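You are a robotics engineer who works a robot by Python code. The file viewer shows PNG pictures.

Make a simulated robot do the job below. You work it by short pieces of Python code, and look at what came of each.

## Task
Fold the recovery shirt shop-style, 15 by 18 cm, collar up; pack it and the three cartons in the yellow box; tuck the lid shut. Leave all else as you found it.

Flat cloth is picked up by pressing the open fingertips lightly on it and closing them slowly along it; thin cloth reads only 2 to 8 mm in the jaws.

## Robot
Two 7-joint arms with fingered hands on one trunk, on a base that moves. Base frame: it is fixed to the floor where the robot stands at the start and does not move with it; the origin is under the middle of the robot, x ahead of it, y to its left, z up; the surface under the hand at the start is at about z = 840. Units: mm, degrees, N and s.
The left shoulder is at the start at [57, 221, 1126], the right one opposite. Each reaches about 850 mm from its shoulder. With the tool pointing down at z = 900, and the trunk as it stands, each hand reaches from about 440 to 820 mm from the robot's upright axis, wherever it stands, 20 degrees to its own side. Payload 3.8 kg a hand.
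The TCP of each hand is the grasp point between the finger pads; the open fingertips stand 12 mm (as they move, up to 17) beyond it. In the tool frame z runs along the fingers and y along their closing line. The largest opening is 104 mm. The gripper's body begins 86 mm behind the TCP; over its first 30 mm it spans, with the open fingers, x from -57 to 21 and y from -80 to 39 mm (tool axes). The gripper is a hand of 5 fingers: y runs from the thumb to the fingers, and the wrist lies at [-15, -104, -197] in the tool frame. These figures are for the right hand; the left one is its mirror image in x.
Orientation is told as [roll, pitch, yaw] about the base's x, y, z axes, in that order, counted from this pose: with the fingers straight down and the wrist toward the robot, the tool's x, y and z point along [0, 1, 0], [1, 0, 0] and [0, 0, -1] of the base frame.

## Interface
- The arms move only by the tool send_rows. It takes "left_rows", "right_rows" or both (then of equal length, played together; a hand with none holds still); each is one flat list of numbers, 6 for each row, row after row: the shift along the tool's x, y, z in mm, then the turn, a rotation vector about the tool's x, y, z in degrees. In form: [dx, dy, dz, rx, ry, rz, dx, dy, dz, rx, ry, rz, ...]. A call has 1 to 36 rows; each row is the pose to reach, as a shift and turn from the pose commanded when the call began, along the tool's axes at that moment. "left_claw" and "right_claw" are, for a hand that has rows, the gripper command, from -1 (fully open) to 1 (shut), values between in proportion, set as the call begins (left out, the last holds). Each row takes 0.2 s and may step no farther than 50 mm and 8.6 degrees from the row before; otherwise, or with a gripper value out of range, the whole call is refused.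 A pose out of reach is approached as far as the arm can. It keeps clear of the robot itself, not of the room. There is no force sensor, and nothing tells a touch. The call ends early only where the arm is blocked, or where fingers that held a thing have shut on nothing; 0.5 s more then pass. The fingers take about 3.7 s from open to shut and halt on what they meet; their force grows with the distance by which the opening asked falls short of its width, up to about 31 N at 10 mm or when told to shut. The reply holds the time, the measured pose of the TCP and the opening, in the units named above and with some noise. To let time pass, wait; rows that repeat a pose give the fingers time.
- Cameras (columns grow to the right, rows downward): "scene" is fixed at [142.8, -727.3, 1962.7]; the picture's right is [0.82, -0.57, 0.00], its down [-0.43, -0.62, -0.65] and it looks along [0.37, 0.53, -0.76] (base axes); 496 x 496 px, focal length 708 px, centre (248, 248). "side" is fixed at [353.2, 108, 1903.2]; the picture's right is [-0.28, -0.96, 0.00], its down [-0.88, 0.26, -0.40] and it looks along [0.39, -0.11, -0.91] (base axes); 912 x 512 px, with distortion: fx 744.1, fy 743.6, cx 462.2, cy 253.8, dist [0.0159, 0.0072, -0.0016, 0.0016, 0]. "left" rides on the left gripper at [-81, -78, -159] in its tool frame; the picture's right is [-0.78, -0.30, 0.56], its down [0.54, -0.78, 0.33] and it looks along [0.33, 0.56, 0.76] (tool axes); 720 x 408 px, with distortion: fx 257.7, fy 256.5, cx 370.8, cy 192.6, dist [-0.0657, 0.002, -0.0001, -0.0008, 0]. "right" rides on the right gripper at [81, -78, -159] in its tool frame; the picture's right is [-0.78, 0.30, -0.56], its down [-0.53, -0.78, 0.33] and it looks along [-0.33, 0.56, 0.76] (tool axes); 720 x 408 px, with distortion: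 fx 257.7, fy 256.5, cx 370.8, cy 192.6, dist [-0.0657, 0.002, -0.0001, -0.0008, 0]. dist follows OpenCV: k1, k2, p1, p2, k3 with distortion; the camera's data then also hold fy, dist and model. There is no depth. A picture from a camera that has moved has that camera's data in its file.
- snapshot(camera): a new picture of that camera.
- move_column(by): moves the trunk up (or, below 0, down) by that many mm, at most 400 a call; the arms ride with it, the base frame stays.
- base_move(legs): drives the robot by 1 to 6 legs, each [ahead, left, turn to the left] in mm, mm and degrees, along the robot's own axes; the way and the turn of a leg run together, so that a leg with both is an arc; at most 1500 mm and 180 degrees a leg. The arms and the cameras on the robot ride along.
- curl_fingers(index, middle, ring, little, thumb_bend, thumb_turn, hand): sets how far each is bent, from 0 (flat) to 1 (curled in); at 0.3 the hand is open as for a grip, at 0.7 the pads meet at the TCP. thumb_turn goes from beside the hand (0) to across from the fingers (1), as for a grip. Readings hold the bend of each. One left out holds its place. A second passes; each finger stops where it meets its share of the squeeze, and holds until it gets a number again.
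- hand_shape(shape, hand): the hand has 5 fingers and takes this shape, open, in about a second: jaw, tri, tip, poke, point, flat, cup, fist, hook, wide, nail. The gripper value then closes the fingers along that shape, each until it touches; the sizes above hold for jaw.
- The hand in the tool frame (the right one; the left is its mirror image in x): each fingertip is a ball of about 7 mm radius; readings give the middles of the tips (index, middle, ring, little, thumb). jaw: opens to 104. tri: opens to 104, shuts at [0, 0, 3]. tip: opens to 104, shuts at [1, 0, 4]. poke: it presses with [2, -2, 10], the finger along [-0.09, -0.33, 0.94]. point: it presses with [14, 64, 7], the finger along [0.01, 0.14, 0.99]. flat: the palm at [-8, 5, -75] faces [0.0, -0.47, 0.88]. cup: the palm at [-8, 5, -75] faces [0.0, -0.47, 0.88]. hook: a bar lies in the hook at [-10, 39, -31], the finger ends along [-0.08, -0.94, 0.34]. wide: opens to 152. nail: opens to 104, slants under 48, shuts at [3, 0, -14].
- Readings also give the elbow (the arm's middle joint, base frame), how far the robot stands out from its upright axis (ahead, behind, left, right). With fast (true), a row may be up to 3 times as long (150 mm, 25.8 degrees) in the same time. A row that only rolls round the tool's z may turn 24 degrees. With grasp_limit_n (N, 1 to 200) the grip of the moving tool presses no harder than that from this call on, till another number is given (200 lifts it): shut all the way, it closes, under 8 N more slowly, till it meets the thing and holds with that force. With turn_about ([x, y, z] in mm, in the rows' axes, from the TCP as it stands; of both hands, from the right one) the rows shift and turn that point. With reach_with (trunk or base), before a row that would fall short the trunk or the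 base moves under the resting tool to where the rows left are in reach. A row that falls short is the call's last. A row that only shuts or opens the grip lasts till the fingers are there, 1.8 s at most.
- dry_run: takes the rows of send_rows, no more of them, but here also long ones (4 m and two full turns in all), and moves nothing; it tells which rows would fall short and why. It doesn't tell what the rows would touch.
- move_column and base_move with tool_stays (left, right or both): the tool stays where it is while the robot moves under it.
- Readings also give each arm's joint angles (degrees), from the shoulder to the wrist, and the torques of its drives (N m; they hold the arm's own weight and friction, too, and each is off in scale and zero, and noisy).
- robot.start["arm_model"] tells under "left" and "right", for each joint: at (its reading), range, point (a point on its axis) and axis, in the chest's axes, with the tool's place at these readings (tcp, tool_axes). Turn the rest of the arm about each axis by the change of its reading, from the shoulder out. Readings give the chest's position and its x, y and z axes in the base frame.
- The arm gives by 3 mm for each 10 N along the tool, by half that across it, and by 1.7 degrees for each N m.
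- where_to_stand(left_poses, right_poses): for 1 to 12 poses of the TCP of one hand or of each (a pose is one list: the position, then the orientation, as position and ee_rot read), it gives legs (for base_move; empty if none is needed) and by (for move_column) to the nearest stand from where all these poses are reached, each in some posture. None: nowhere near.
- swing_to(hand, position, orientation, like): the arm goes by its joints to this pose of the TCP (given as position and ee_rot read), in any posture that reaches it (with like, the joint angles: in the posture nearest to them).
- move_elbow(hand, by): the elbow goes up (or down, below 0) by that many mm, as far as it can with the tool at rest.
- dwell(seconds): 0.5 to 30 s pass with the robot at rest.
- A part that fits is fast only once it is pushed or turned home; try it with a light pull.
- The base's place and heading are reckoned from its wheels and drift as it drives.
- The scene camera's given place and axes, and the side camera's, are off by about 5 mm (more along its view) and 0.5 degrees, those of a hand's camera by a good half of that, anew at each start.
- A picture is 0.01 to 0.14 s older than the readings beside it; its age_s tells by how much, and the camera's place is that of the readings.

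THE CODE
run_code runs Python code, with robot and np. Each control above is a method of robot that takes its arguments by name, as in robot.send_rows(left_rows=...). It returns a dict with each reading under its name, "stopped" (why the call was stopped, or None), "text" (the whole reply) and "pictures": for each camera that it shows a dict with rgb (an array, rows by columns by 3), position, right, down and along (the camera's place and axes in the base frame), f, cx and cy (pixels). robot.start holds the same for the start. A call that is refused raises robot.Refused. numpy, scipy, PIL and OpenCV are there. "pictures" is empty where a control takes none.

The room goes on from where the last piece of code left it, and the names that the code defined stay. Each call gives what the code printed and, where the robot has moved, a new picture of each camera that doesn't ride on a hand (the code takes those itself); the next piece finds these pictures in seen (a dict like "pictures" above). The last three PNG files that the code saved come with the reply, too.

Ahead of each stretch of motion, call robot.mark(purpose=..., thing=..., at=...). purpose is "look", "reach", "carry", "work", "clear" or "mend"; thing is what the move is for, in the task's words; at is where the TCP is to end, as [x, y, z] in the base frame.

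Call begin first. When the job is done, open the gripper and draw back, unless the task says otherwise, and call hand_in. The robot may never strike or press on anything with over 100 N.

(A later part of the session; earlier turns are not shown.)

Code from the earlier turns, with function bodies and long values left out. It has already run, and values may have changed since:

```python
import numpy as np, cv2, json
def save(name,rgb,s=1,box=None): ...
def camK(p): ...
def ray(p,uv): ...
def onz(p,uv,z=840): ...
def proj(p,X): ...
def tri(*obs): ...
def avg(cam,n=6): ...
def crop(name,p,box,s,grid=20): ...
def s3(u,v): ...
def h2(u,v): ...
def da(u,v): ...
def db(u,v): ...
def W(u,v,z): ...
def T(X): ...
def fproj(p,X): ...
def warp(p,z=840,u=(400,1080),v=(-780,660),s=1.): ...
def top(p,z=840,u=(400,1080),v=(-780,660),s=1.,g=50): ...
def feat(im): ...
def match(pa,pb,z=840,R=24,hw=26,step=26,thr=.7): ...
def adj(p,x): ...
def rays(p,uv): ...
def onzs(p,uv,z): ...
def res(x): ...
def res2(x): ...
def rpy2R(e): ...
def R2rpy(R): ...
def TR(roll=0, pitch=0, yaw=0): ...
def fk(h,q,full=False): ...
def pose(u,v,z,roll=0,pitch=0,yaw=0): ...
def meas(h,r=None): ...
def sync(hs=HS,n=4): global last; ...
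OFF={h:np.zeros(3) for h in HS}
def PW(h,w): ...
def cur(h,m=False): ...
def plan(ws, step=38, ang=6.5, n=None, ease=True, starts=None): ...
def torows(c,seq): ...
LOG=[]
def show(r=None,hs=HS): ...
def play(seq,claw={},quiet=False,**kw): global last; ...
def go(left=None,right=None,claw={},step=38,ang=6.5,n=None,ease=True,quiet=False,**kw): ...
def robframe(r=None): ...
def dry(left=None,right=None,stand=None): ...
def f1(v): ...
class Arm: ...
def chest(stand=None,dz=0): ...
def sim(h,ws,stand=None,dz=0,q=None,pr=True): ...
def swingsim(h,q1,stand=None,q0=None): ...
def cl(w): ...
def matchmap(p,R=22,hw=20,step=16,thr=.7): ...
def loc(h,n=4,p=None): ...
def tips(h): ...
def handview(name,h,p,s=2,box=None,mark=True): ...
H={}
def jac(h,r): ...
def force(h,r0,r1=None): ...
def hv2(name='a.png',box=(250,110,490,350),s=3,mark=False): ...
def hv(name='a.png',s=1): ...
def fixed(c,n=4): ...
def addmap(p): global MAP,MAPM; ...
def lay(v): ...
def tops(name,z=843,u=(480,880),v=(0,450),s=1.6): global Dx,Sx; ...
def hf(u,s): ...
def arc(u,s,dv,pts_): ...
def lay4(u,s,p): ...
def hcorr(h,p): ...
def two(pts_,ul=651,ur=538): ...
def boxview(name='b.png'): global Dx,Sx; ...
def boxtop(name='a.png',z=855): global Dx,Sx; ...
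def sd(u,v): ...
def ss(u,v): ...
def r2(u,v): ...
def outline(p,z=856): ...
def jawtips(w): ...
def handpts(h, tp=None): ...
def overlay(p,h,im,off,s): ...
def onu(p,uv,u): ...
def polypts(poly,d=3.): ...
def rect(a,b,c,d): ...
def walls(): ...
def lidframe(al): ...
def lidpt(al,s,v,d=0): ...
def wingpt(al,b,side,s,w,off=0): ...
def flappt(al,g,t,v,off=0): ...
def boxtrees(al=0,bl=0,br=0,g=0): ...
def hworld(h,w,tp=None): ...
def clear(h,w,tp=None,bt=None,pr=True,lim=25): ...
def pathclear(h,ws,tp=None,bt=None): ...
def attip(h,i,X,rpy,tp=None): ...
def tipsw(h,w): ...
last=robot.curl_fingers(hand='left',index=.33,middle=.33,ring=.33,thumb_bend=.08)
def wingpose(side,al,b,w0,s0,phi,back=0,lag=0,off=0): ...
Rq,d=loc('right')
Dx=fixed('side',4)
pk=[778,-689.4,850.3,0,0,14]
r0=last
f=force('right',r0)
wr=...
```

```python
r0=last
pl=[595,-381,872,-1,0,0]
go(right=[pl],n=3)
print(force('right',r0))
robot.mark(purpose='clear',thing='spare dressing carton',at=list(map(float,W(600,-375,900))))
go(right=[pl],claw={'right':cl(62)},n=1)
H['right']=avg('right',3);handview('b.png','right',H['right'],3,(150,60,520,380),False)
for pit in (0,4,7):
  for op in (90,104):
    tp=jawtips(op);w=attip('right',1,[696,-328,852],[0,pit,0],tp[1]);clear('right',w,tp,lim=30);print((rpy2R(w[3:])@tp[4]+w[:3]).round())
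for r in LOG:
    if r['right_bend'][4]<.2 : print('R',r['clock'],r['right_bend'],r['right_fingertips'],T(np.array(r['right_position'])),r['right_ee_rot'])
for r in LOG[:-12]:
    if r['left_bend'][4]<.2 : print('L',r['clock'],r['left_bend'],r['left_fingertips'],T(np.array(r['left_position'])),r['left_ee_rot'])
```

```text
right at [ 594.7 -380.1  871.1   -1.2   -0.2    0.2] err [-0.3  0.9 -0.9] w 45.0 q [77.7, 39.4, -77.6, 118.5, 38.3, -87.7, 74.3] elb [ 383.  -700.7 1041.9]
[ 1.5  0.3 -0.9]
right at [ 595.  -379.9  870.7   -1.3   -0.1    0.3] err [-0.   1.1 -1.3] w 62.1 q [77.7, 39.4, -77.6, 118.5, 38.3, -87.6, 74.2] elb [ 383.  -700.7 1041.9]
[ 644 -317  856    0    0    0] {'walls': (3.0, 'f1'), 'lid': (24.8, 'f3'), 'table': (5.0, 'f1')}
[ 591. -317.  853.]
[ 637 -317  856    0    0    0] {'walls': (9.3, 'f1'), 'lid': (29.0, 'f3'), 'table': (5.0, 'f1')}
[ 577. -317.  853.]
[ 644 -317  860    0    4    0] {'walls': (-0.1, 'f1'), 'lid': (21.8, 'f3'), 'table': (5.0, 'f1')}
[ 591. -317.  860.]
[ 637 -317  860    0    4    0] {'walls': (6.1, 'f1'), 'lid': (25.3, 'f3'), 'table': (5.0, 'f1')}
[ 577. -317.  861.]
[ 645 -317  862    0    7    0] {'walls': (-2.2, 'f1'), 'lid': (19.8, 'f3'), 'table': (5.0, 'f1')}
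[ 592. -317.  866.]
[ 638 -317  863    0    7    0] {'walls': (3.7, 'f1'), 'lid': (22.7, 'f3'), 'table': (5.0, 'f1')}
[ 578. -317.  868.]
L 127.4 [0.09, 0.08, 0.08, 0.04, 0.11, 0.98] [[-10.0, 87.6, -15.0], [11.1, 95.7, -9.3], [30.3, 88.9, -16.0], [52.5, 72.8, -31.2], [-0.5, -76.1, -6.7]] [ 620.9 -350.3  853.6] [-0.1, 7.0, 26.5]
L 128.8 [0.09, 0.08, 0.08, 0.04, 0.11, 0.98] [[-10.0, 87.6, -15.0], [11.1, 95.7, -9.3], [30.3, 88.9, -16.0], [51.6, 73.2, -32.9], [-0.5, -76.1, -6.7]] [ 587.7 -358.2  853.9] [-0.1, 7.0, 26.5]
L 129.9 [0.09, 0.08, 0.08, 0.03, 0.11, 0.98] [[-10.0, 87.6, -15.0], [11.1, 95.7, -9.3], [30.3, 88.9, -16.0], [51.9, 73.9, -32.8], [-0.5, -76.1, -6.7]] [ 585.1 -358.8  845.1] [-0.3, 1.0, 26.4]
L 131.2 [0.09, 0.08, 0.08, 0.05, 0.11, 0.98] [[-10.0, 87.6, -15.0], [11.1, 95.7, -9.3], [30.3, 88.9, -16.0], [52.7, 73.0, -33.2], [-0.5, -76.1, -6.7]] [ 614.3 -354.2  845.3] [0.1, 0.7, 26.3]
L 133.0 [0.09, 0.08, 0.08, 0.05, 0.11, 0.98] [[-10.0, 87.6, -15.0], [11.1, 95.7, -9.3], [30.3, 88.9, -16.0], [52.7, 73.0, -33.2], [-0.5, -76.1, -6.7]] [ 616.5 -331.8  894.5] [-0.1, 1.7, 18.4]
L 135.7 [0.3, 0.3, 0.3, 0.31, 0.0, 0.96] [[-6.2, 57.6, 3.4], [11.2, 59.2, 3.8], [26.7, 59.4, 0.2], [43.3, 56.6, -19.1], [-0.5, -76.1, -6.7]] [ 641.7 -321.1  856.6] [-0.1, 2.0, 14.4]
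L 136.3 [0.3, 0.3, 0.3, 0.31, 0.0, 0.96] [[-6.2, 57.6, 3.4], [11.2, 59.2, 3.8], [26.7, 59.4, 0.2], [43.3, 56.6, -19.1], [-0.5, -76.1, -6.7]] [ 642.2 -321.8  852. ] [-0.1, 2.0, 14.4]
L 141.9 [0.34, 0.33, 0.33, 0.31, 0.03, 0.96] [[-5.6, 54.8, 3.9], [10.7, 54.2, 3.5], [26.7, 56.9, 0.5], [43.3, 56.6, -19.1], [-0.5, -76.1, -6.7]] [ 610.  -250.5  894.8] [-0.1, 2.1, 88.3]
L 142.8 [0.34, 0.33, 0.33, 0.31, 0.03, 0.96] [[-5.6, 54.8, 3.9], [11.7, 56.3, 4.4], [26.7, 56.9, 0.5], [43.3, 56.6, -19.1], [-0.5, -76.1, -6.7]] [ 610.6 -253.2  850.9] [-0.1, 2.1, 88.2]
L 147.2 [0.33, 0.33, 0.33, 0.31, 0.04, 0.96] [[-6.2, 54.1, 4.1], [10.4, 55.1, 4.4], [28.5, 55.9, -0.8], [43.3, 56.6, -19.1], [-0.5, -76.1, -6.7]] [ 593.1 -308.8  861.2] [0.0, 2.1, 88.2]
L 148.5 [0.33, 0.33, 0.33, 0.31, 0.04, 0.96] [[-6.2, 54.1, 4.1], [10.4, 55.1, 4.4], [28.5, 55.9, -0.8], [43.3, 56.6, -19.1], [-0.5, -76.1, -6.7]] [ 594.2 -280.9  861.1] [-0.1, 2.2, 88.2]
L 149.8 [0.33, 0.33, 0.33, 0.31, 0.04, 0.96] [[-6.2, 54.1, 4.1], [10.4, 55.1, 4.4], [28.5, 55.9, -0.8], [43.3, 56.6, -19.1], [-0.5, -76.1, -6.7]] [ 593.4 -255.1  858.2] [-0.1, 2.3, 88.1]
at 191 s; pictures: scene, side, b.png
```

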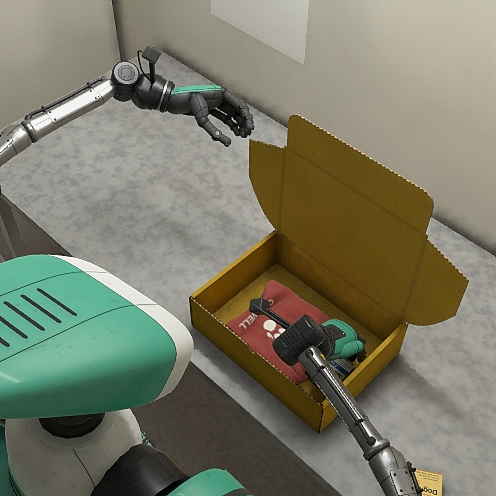

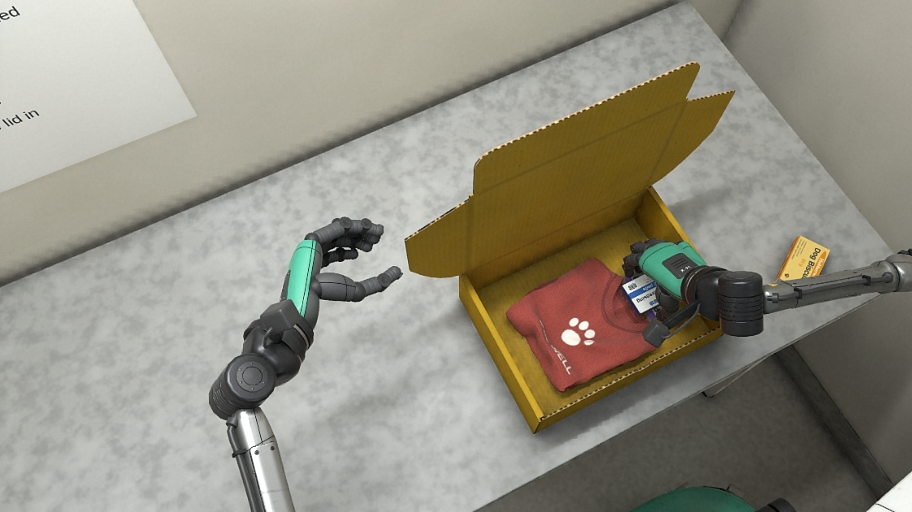

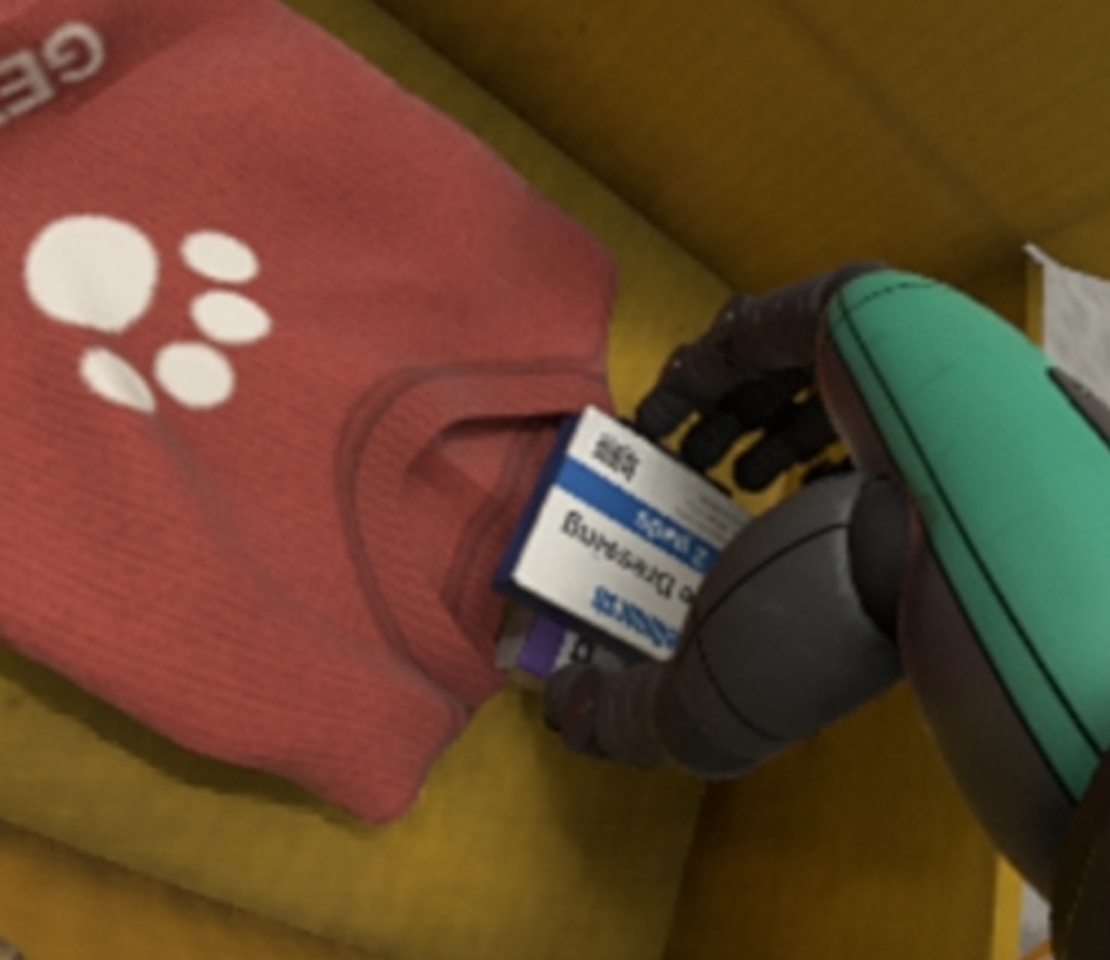

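```python
tp=jawtips(104);wt=attip('right',1,[696,-318,851.5],[0,4,0],tp[1]);print(wt)
wr=[[597,-378,895,-1,0,0],[618,-345,905,0,2,0],[wt[0],wt[1]-2,890,0,4,0],wt]
pathclear('right',wr,tp)
robot.mark(purpose='work',thing='recovery shirt',at=list(map(float,W(*wt[:3]))))
r0=last
go(right=wr,claw={'right':-1},n=9,grasp_limit_n=200)
print(force('right',r0),[T(t)-OFF['right'] for t in tips('right')])
H['right']=avg('right',3);handview('b.png','right',H['right'],3,(150,60,520,380),False)
boxtop('a.png')
```

```text
[np.float64(637.1234777145689), np.float64(-307.0), np.float64(859.6268150940659), 0, 4, 0]
right {'walls': (5.9, 'f1', [637, -307, 874]), 'lid': (7.3, 'f1', [637, -310, 892]), 'table': (4.5, 'f1', [637, -307, 860])}
right at [ 636.7 -305.9  858.5    0.     3.9   -0.1] err [-0.4  1.1 -1.1] w 98.6 q [79.4, 22.5, -77.8, 98.3, 40.7, -86.4, 71.9] elb [ 420.3 -623.  1036.1]
[-1.3 -1.5 -1.6] [array([ 695.3, -299.7,  850.6]), array([ 695.4, -317.2,  850.7]), array([ 696.8, -332.9,  854.2]), array([ 692.1, -347.3,  872.2]), array([ 576.9, -306.1,  861.3])]
at 193 s; pictures: scene, side, b.png, a.png
```

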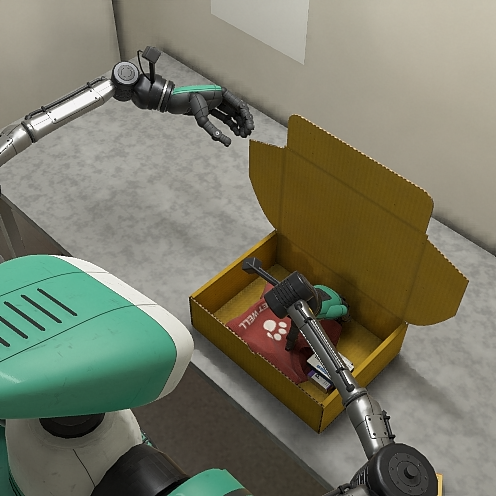

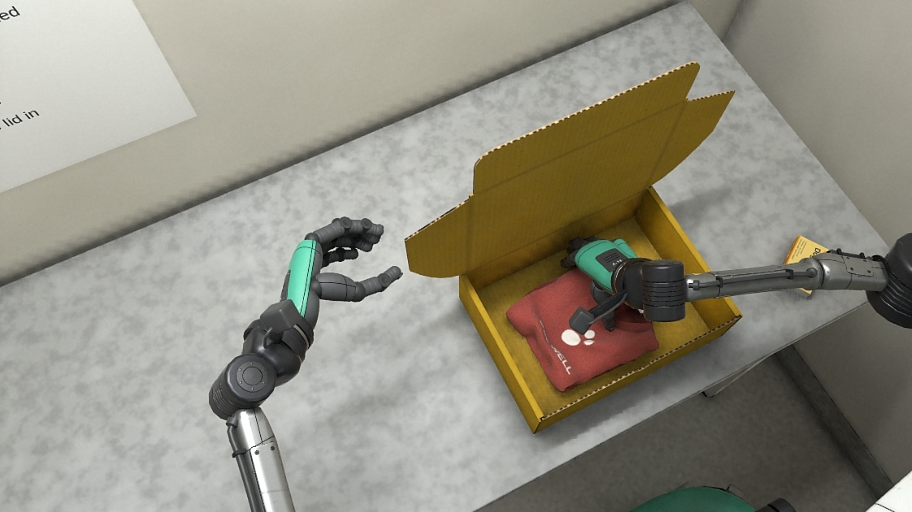

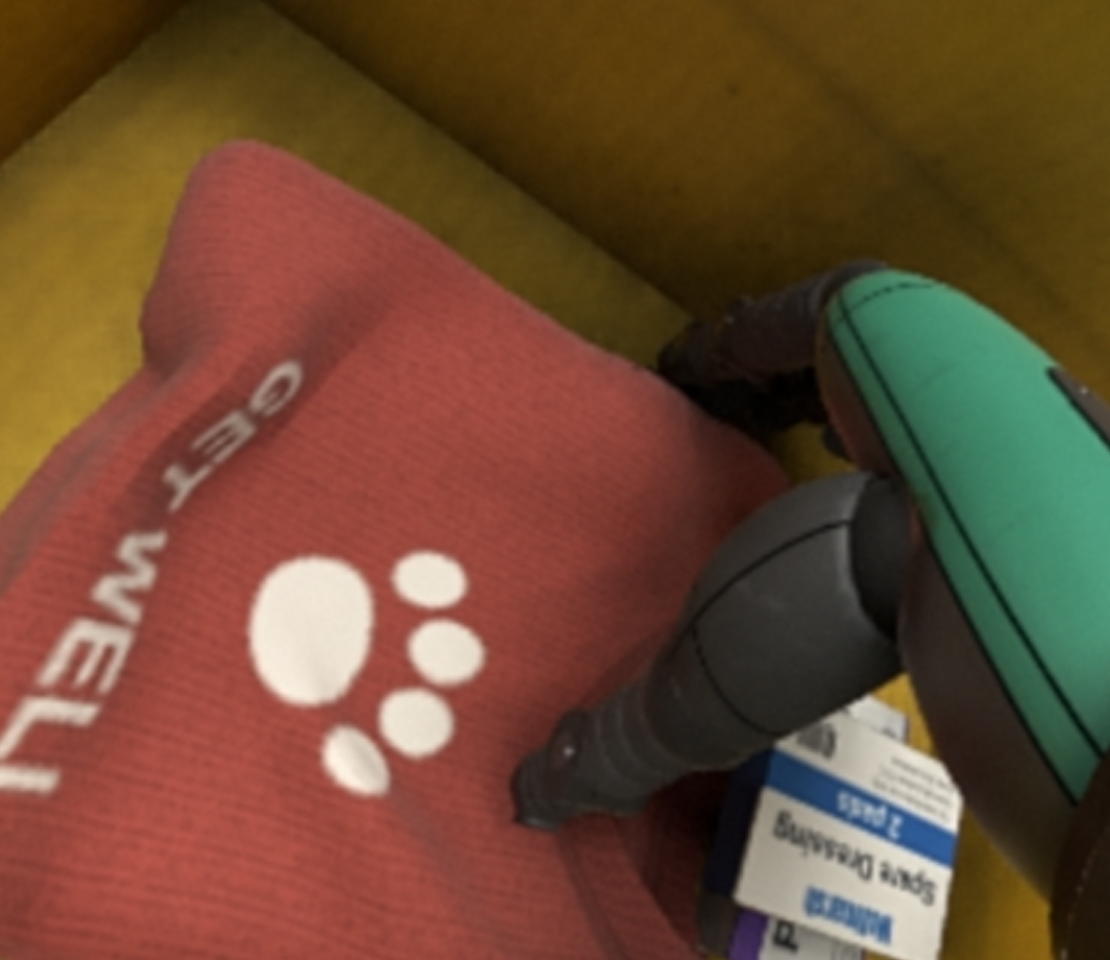

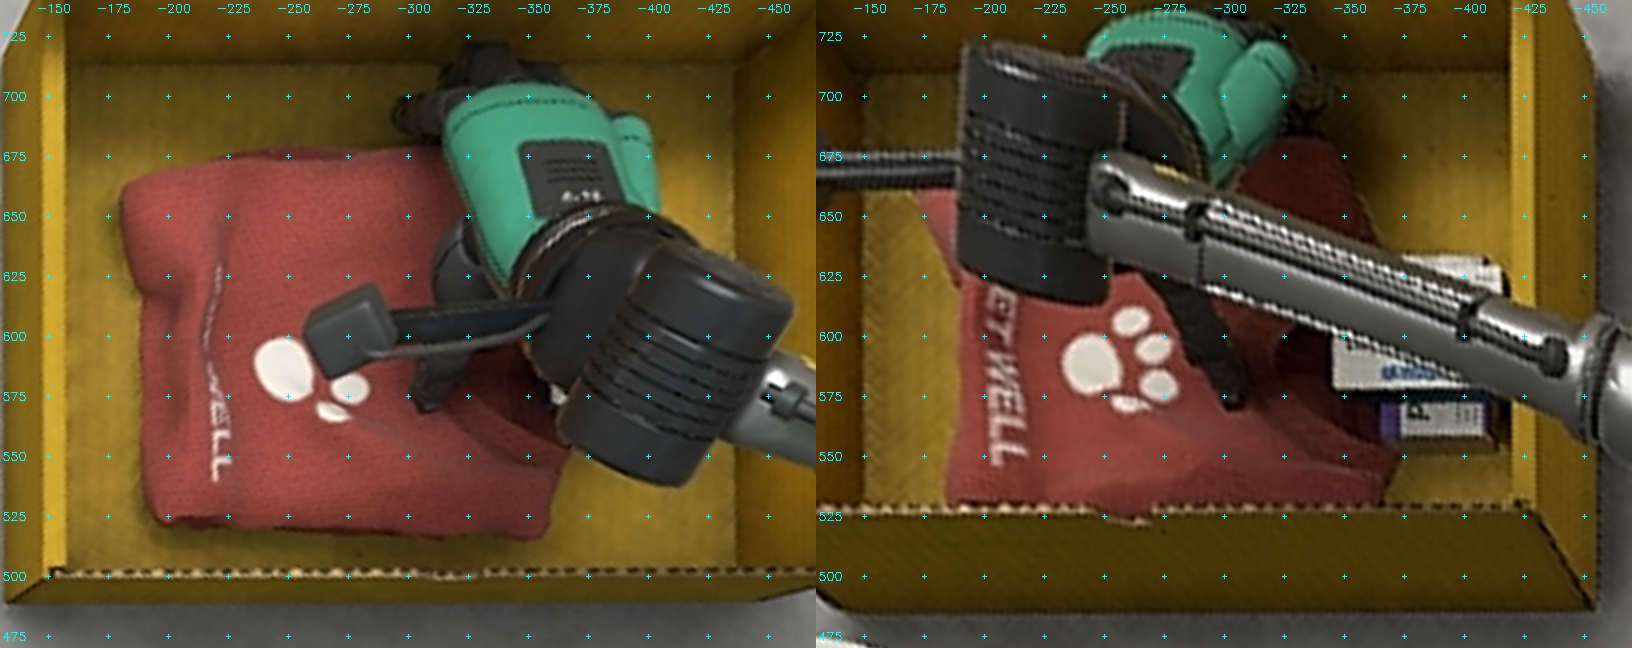

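```python
last=robot.curl_fingers(hand='right',index=.55,middle=.55,ring=.55)
print(force('right',r0),[T(t)-OFF['right'] for t in tips('right')])
H['right']=avg('right',3);handview('b.png','right',H['right'],3,(150,60,520,380),False)
boxtop('a.png')
```

```text
[-0.3 -0.6 -2.3] [array([ 667.5, -299.3,  852.1]), array([ 663.6, -317. ,  852.8]), array([ 664.3, -333.5,  855.8]), array([ 691.8, -349.2,  872.6]), array([ 577. , -306.4,  861.8])]
at 195 s; pictures: scene, side, b.png, a.png
```

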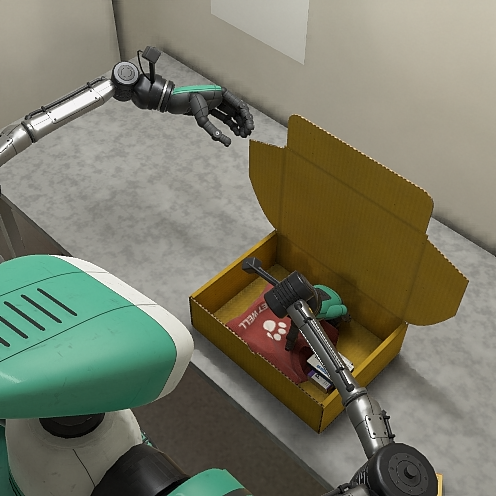

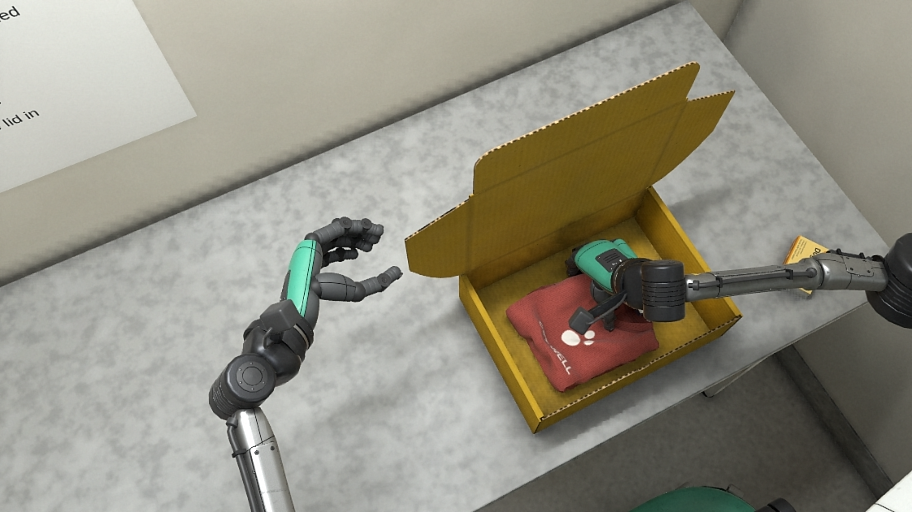

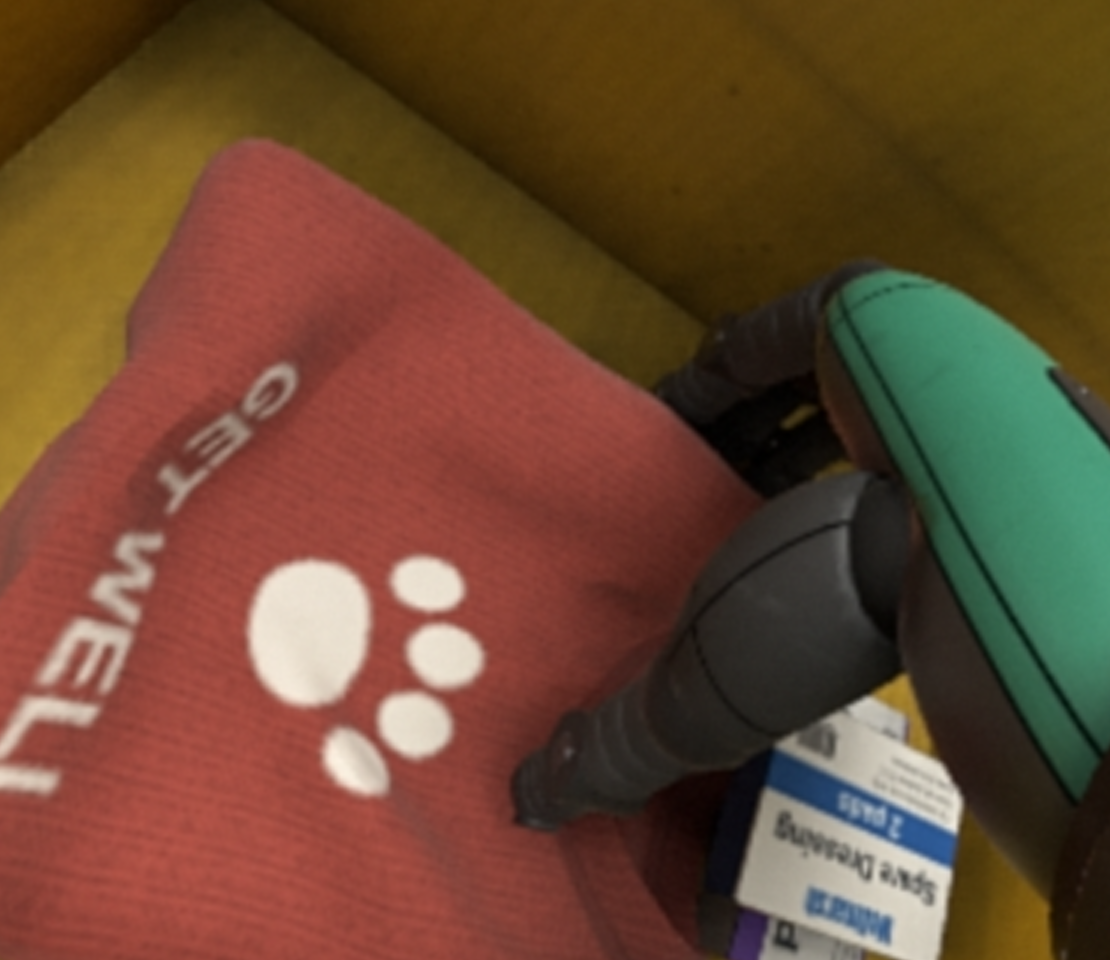

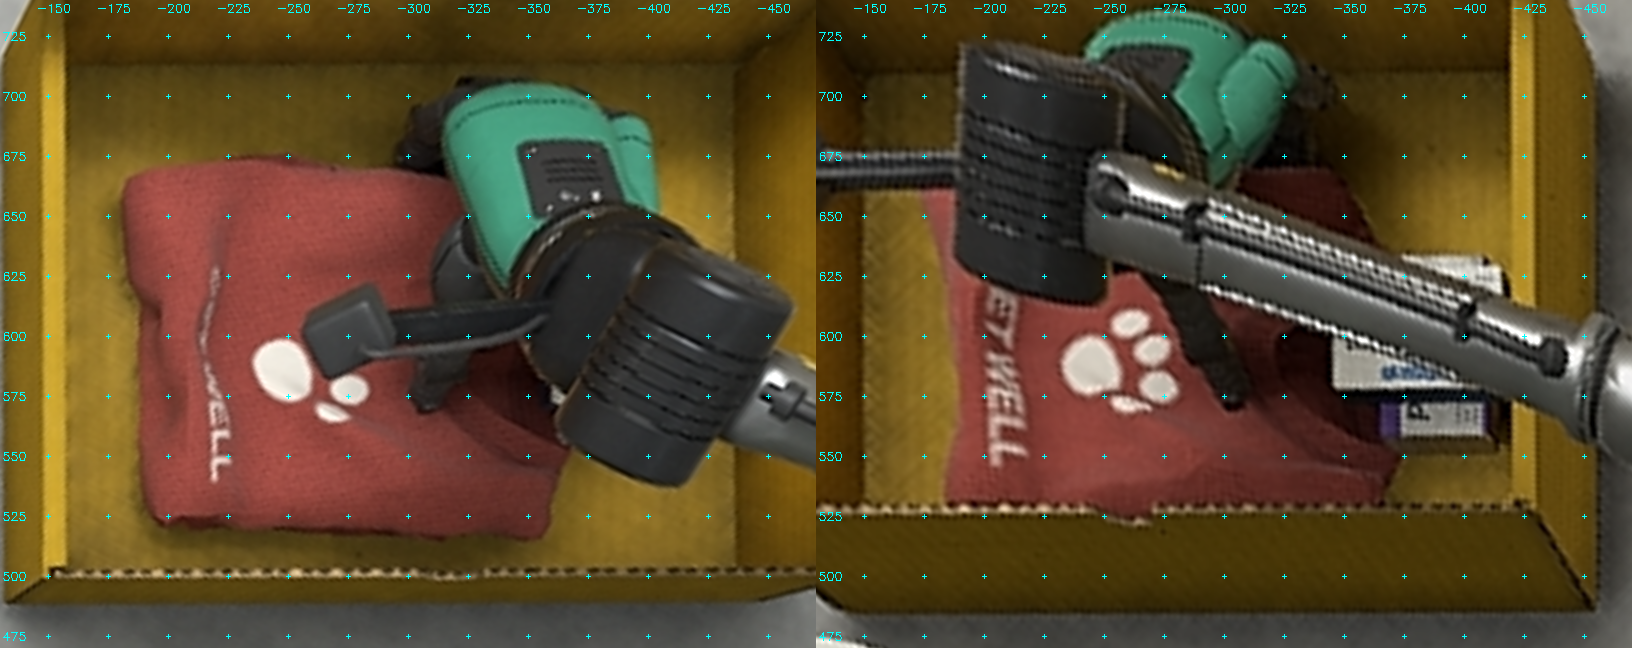

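```python
last=robot.curl_fingers(hand='right',index=.64,middle=.62,ring=.62)
print([T(t)-OFF['right'] for t in tips('right')])
boxtop('c.png')
robot.mark(purpose='clear',thing='recovery shirt',at=list(map(float,W(625,-330,950))))
last=robot.curl_fingers(hand='right',index=.36,middle=.36,ring=.36)
print([T(t)-OFF['right'] for t in tips('right')])
H['right']=avg('right',3);handview('b.png','right',H['right'],3,(150,60,520,380),False)
boxtop('a.png')
```

```text
[array([ 651.3, -300.4,  854. ]), array([ 654.7, -317.3,  853.5]), array([ 654.7, -333.8,  857.5]), array([ 691.9, -349.1,  871.9]), array([ 577. , -306.3,  861.8])]
[array([ 686.9, -300.4,  851.1]), array([ 687.2, -318. ,  851.5]), array([ 688. , -334.3,  855.4]), array([ 693.2, -349.8,  873.7]), array([ 576.9, -306.3,  861.8])]
at 197 s; pictures: scene, side, c.png, b.png, a.png
```

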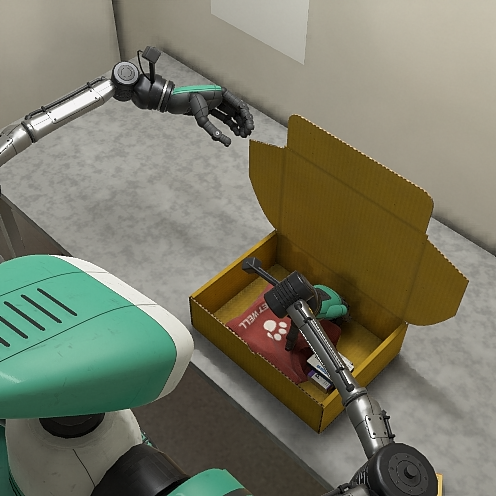

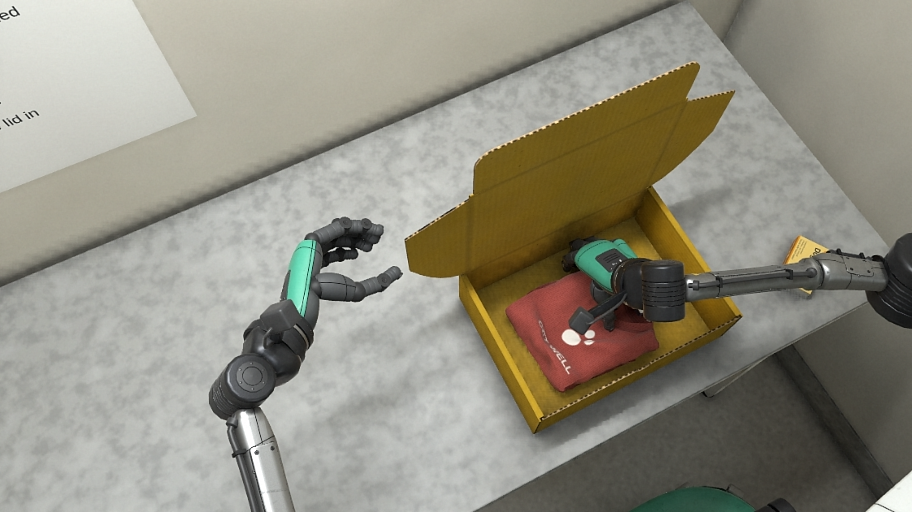

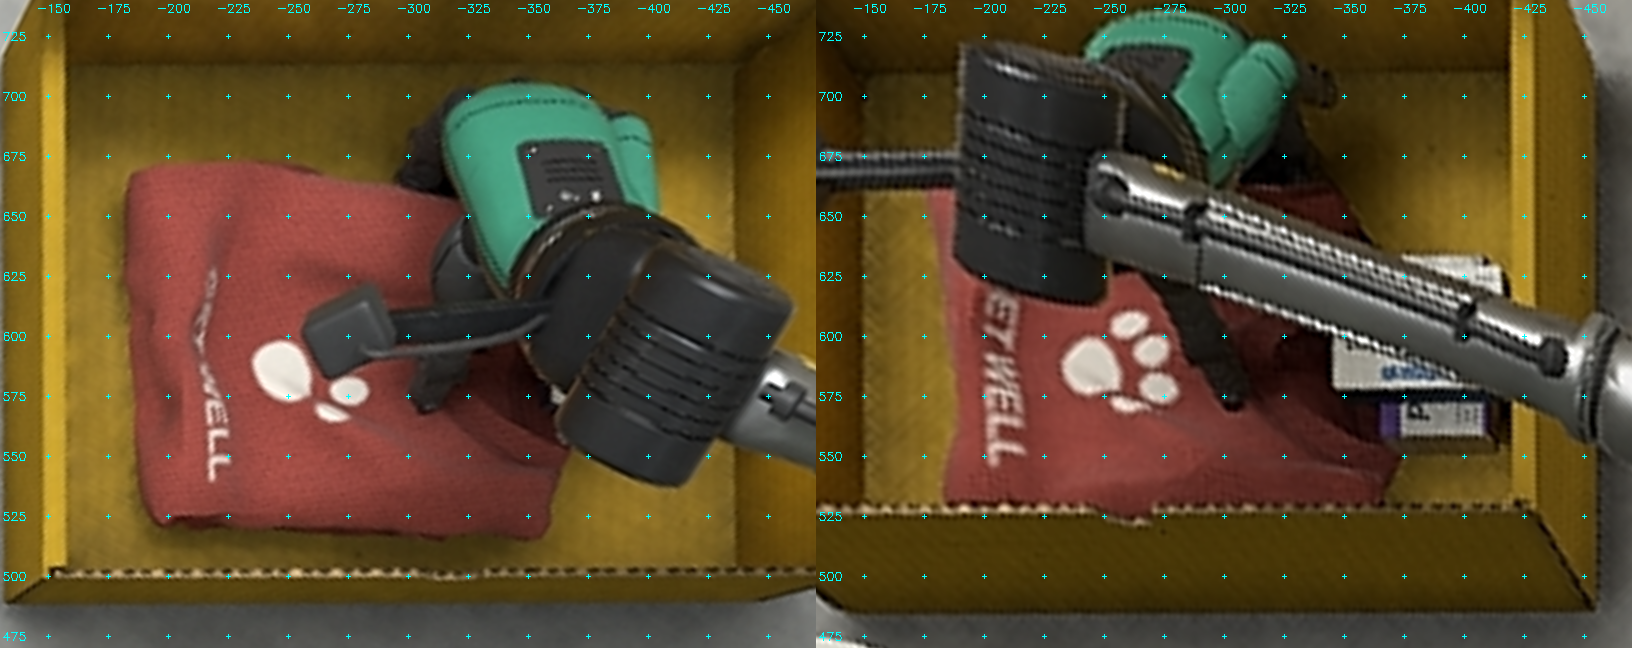

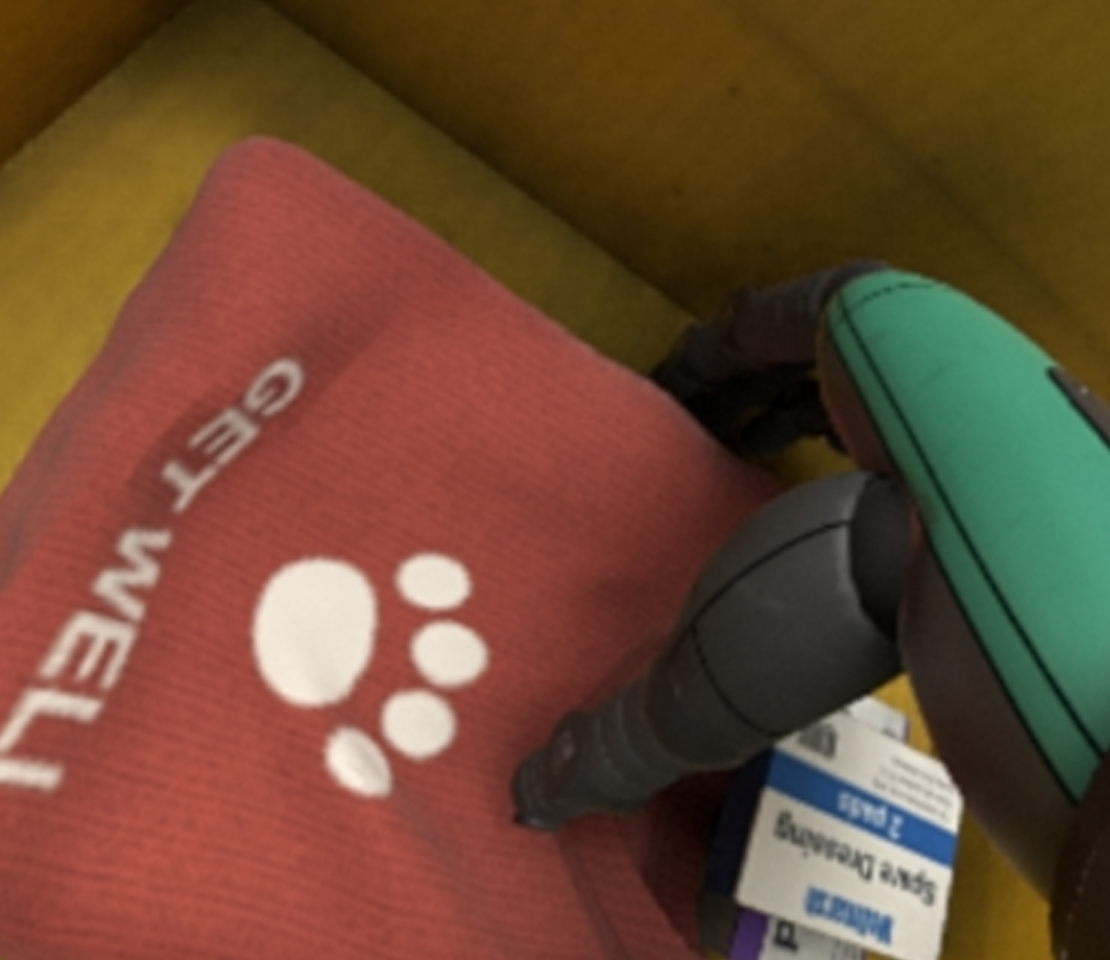

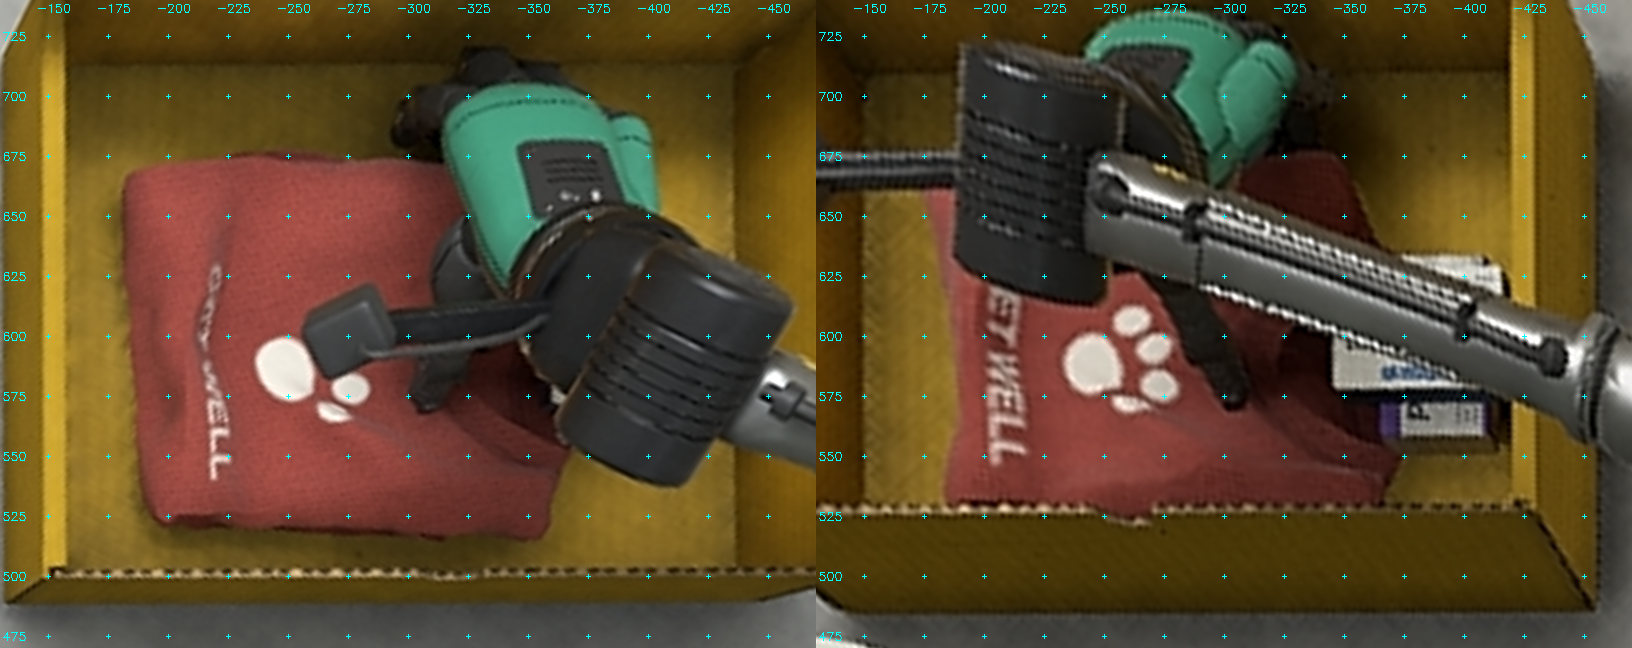

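```python
wr=[[639,-307,890,0,2,0],[622,-345,955,0,0,3],[575,-470,978,0,0,14],[535,-590,940,0,0,28],[526,-616,897,0,0,32]]
pathclear('right',wr);sim('right',wr)
print(dry(right=wr))
```

```text
right {'walls': (6.2, 'f1', [639, -307, 884]), 'lid': (6.6, 'f1', [639, -307, 895]), 'table': (17.9, 'f0', [638, -307, 872])}
[ 639 -307  890    0    2    0] e0 m28(j6) [ 84  23 -79 100  43 -87  73] elb [ 425 -627 1058] wr [ 541 -321 1093]
[ 622 -345  955    0    0    3] e0 m28(j6) [ 94  33 -80 111  53 -87  72] elb [ 414 -673 1106] wr [ 518 -365 1154]
[ 575 -470  978    0    0   14] e0 m16(j4) [ 84  62 -63 128  64 -80  49] elb [ 313 -782 1095] wr [ 476 -509 1177]
[ 535 -590  940    0    0   28] e0 m14(j4) [ 59  93 -48 130  85 -54  12] elb [ 172 -830 1136] wr [ 449 -651 1139]
[ 526 -616  897    0    0   32] e0 m16(j4) [ 47  99 -46 128  90 -42   0] elb [ 156 -829 1157] wr [ 444 -683 1096]
every row is in reach
right fingertips at the last pose, as now bent (base frame): [[661.0, -471.0, 895.0], [672.0, -483.0, 895.0], [684.0, -496.0, 899.0], [697.0, -504.0, 917.0], [583.0, -550.0, 898.0]]
at 197 s; pictures: scene, side
```

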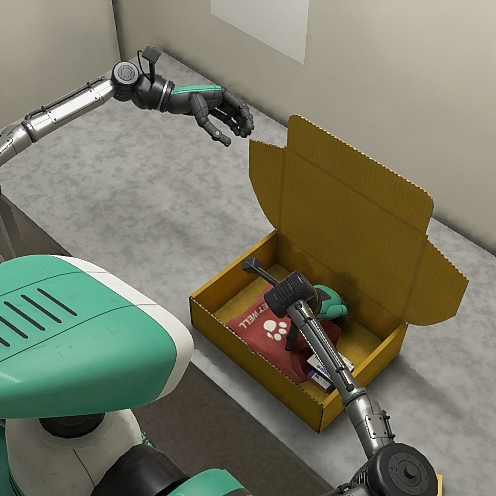

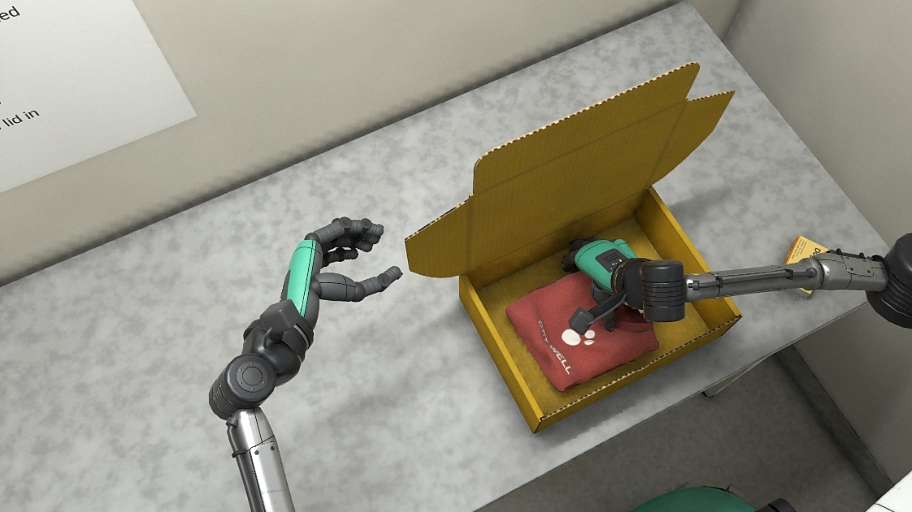

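```python
robot.mark(purpose='reach',thing='dog biscuits carton',at=list(map(float,W(526,-616,852))))
go(right=wr,step=44)
Rq,d=loc('right');Dx=fixed('side',4);Sx=fixed('scene',4)
save('c.png',np.hstack([top(Rq,860,(470,585),(-680,-565),4.5,10),top(Dx,860,(470,585),(-680,-565),4.5,10),top(Sx,860,(470,585),(-680,-565),4.5,10)]))
boxtop('a.png');outline(Dx);
```

```text
right at [ 525.8 -615.2  895.7   -0.1   -0.1   32.2] err [-0.2  0.8 -1.3] w 96.2 q [66.3, 96.9, -64.4, 128.2, 88.4, -44.8, -0.1] elb [ 153.7 -830.3 1142. ]
right n 86 res 0.20 cam shift [0.2 0.4 3. ] rot [-0.63, -0.24, -0.37] tcp true-told [ 0.7 -2.   3.8]
minrect 194 x 159 ang 1.2 fill 0.86 u 515.5 677.0 v -373.0 -181.0
at 200 s; pictures: scene, side, c.png, a.png
```

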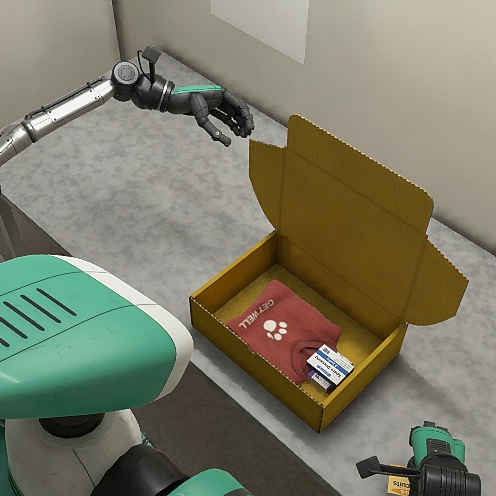

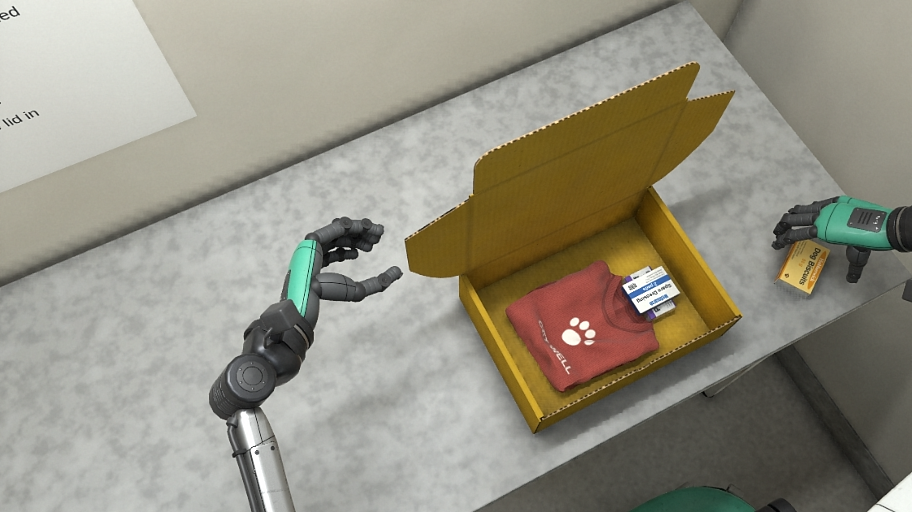

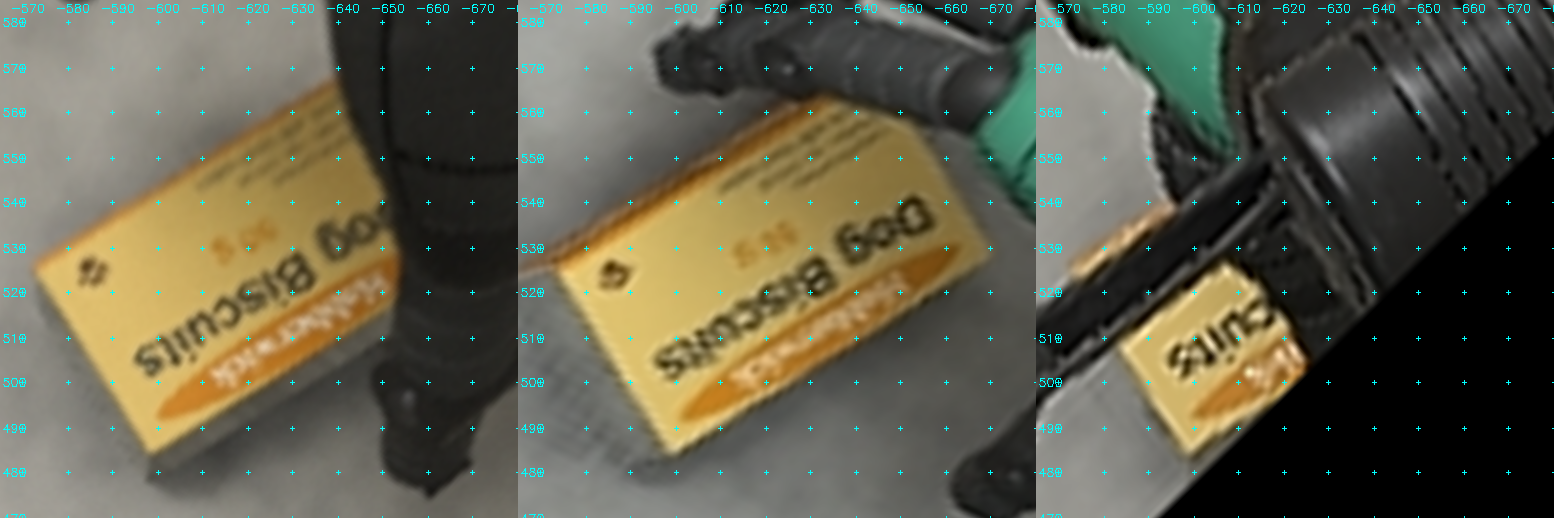

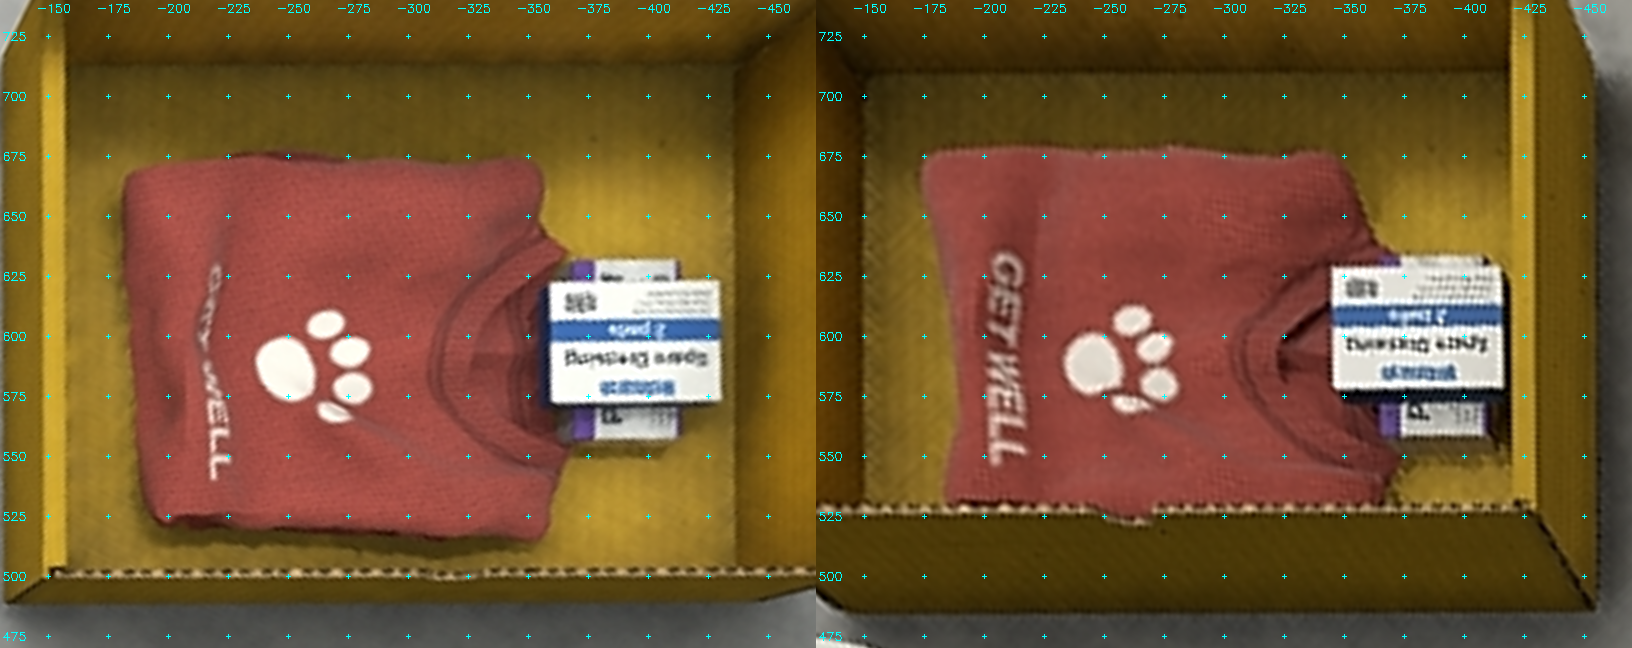

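```python
pk=[525,-617,851.5,0,0,31.6]
r0=last
go(right=[pk],claw={'right':cl(68)},n=5)
print(force('right',r0))
go(right=[pk],claw={'right':cl(34)},n=1,grasp_limit_n=10)
print(last['right_fingertips'],force('right',r0))
if 42<last['right_grip_width']<51:
    wr=[[527,-612,875,0,0,31],[555,-540,958,0,0,20],[584,-445,978,0,0,7],[594,-384,958,-1,0,0],[595,-380,902,-1,0,0]]
    pathclear('right',wr)
    robot.mark(purpose='carry',thing='dog biscuits carton',at=list(map(float,W(595,-380,884))))
    go(right=wr,step=36)
    print(last['right_fingertips'])
H['right']=avg('right',3);handview('b.png','right',H['right'],3,(150,60,520,380),False)
boxtop('a.png',910)
```

```text
right at [ 524.3 -616.4  851.1    0.    -0.1   31.5] err [-0.7  0.6 -0.4] w 66.7 q [61.8, 95.4, -68.2, 126.9, 81.8, -38.5, 2.2] elb [ 159.6 -830.4 1135.8]
[ 2.2 -0.4 -1.5]
right at [ 524.6 -616.2  850.9    0.    -0.1   31.5] err [-0.4  0.8 -0.6] w 45.1 q [61.8, 95.3, -68.2, 126.9, 81.7, -38.5, 2.2] elb [ 160.5 -830.6 1135. ]
[[5.4, 29.9, 3.7], [-11.3, 29.9, 4.0], [-29.0, 30.6, -0.1], [-43.0, 28.2, -12.3], [0.9, -30.2, 3.4]] [ 3.4  0.  -2.2]
right {'walls': (11.8, 'f3', [595, -380, 902]), 'table': (12.7, 'f1', [526, -615, 864])}
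right at [ 594.4 -379.   900.9   -1.     0.     0. ] err [-0.6  1.  -1.1] w 44.2 q [79.0, 38.8, -74.0, 119.1, 41.4, -91.0, 72.9] elb [ 386.6 -698.3 1050.1]
[[5.4, 29.9, 3.7], [-9.7, 29.3, 4.2], [-26.3, 29.0, -0.2], [-43.0, 28.2, -12.3], [-0.4, -31.5, 2.5]]
at 206 s; pictures: scene, side, b.png, a.png
```

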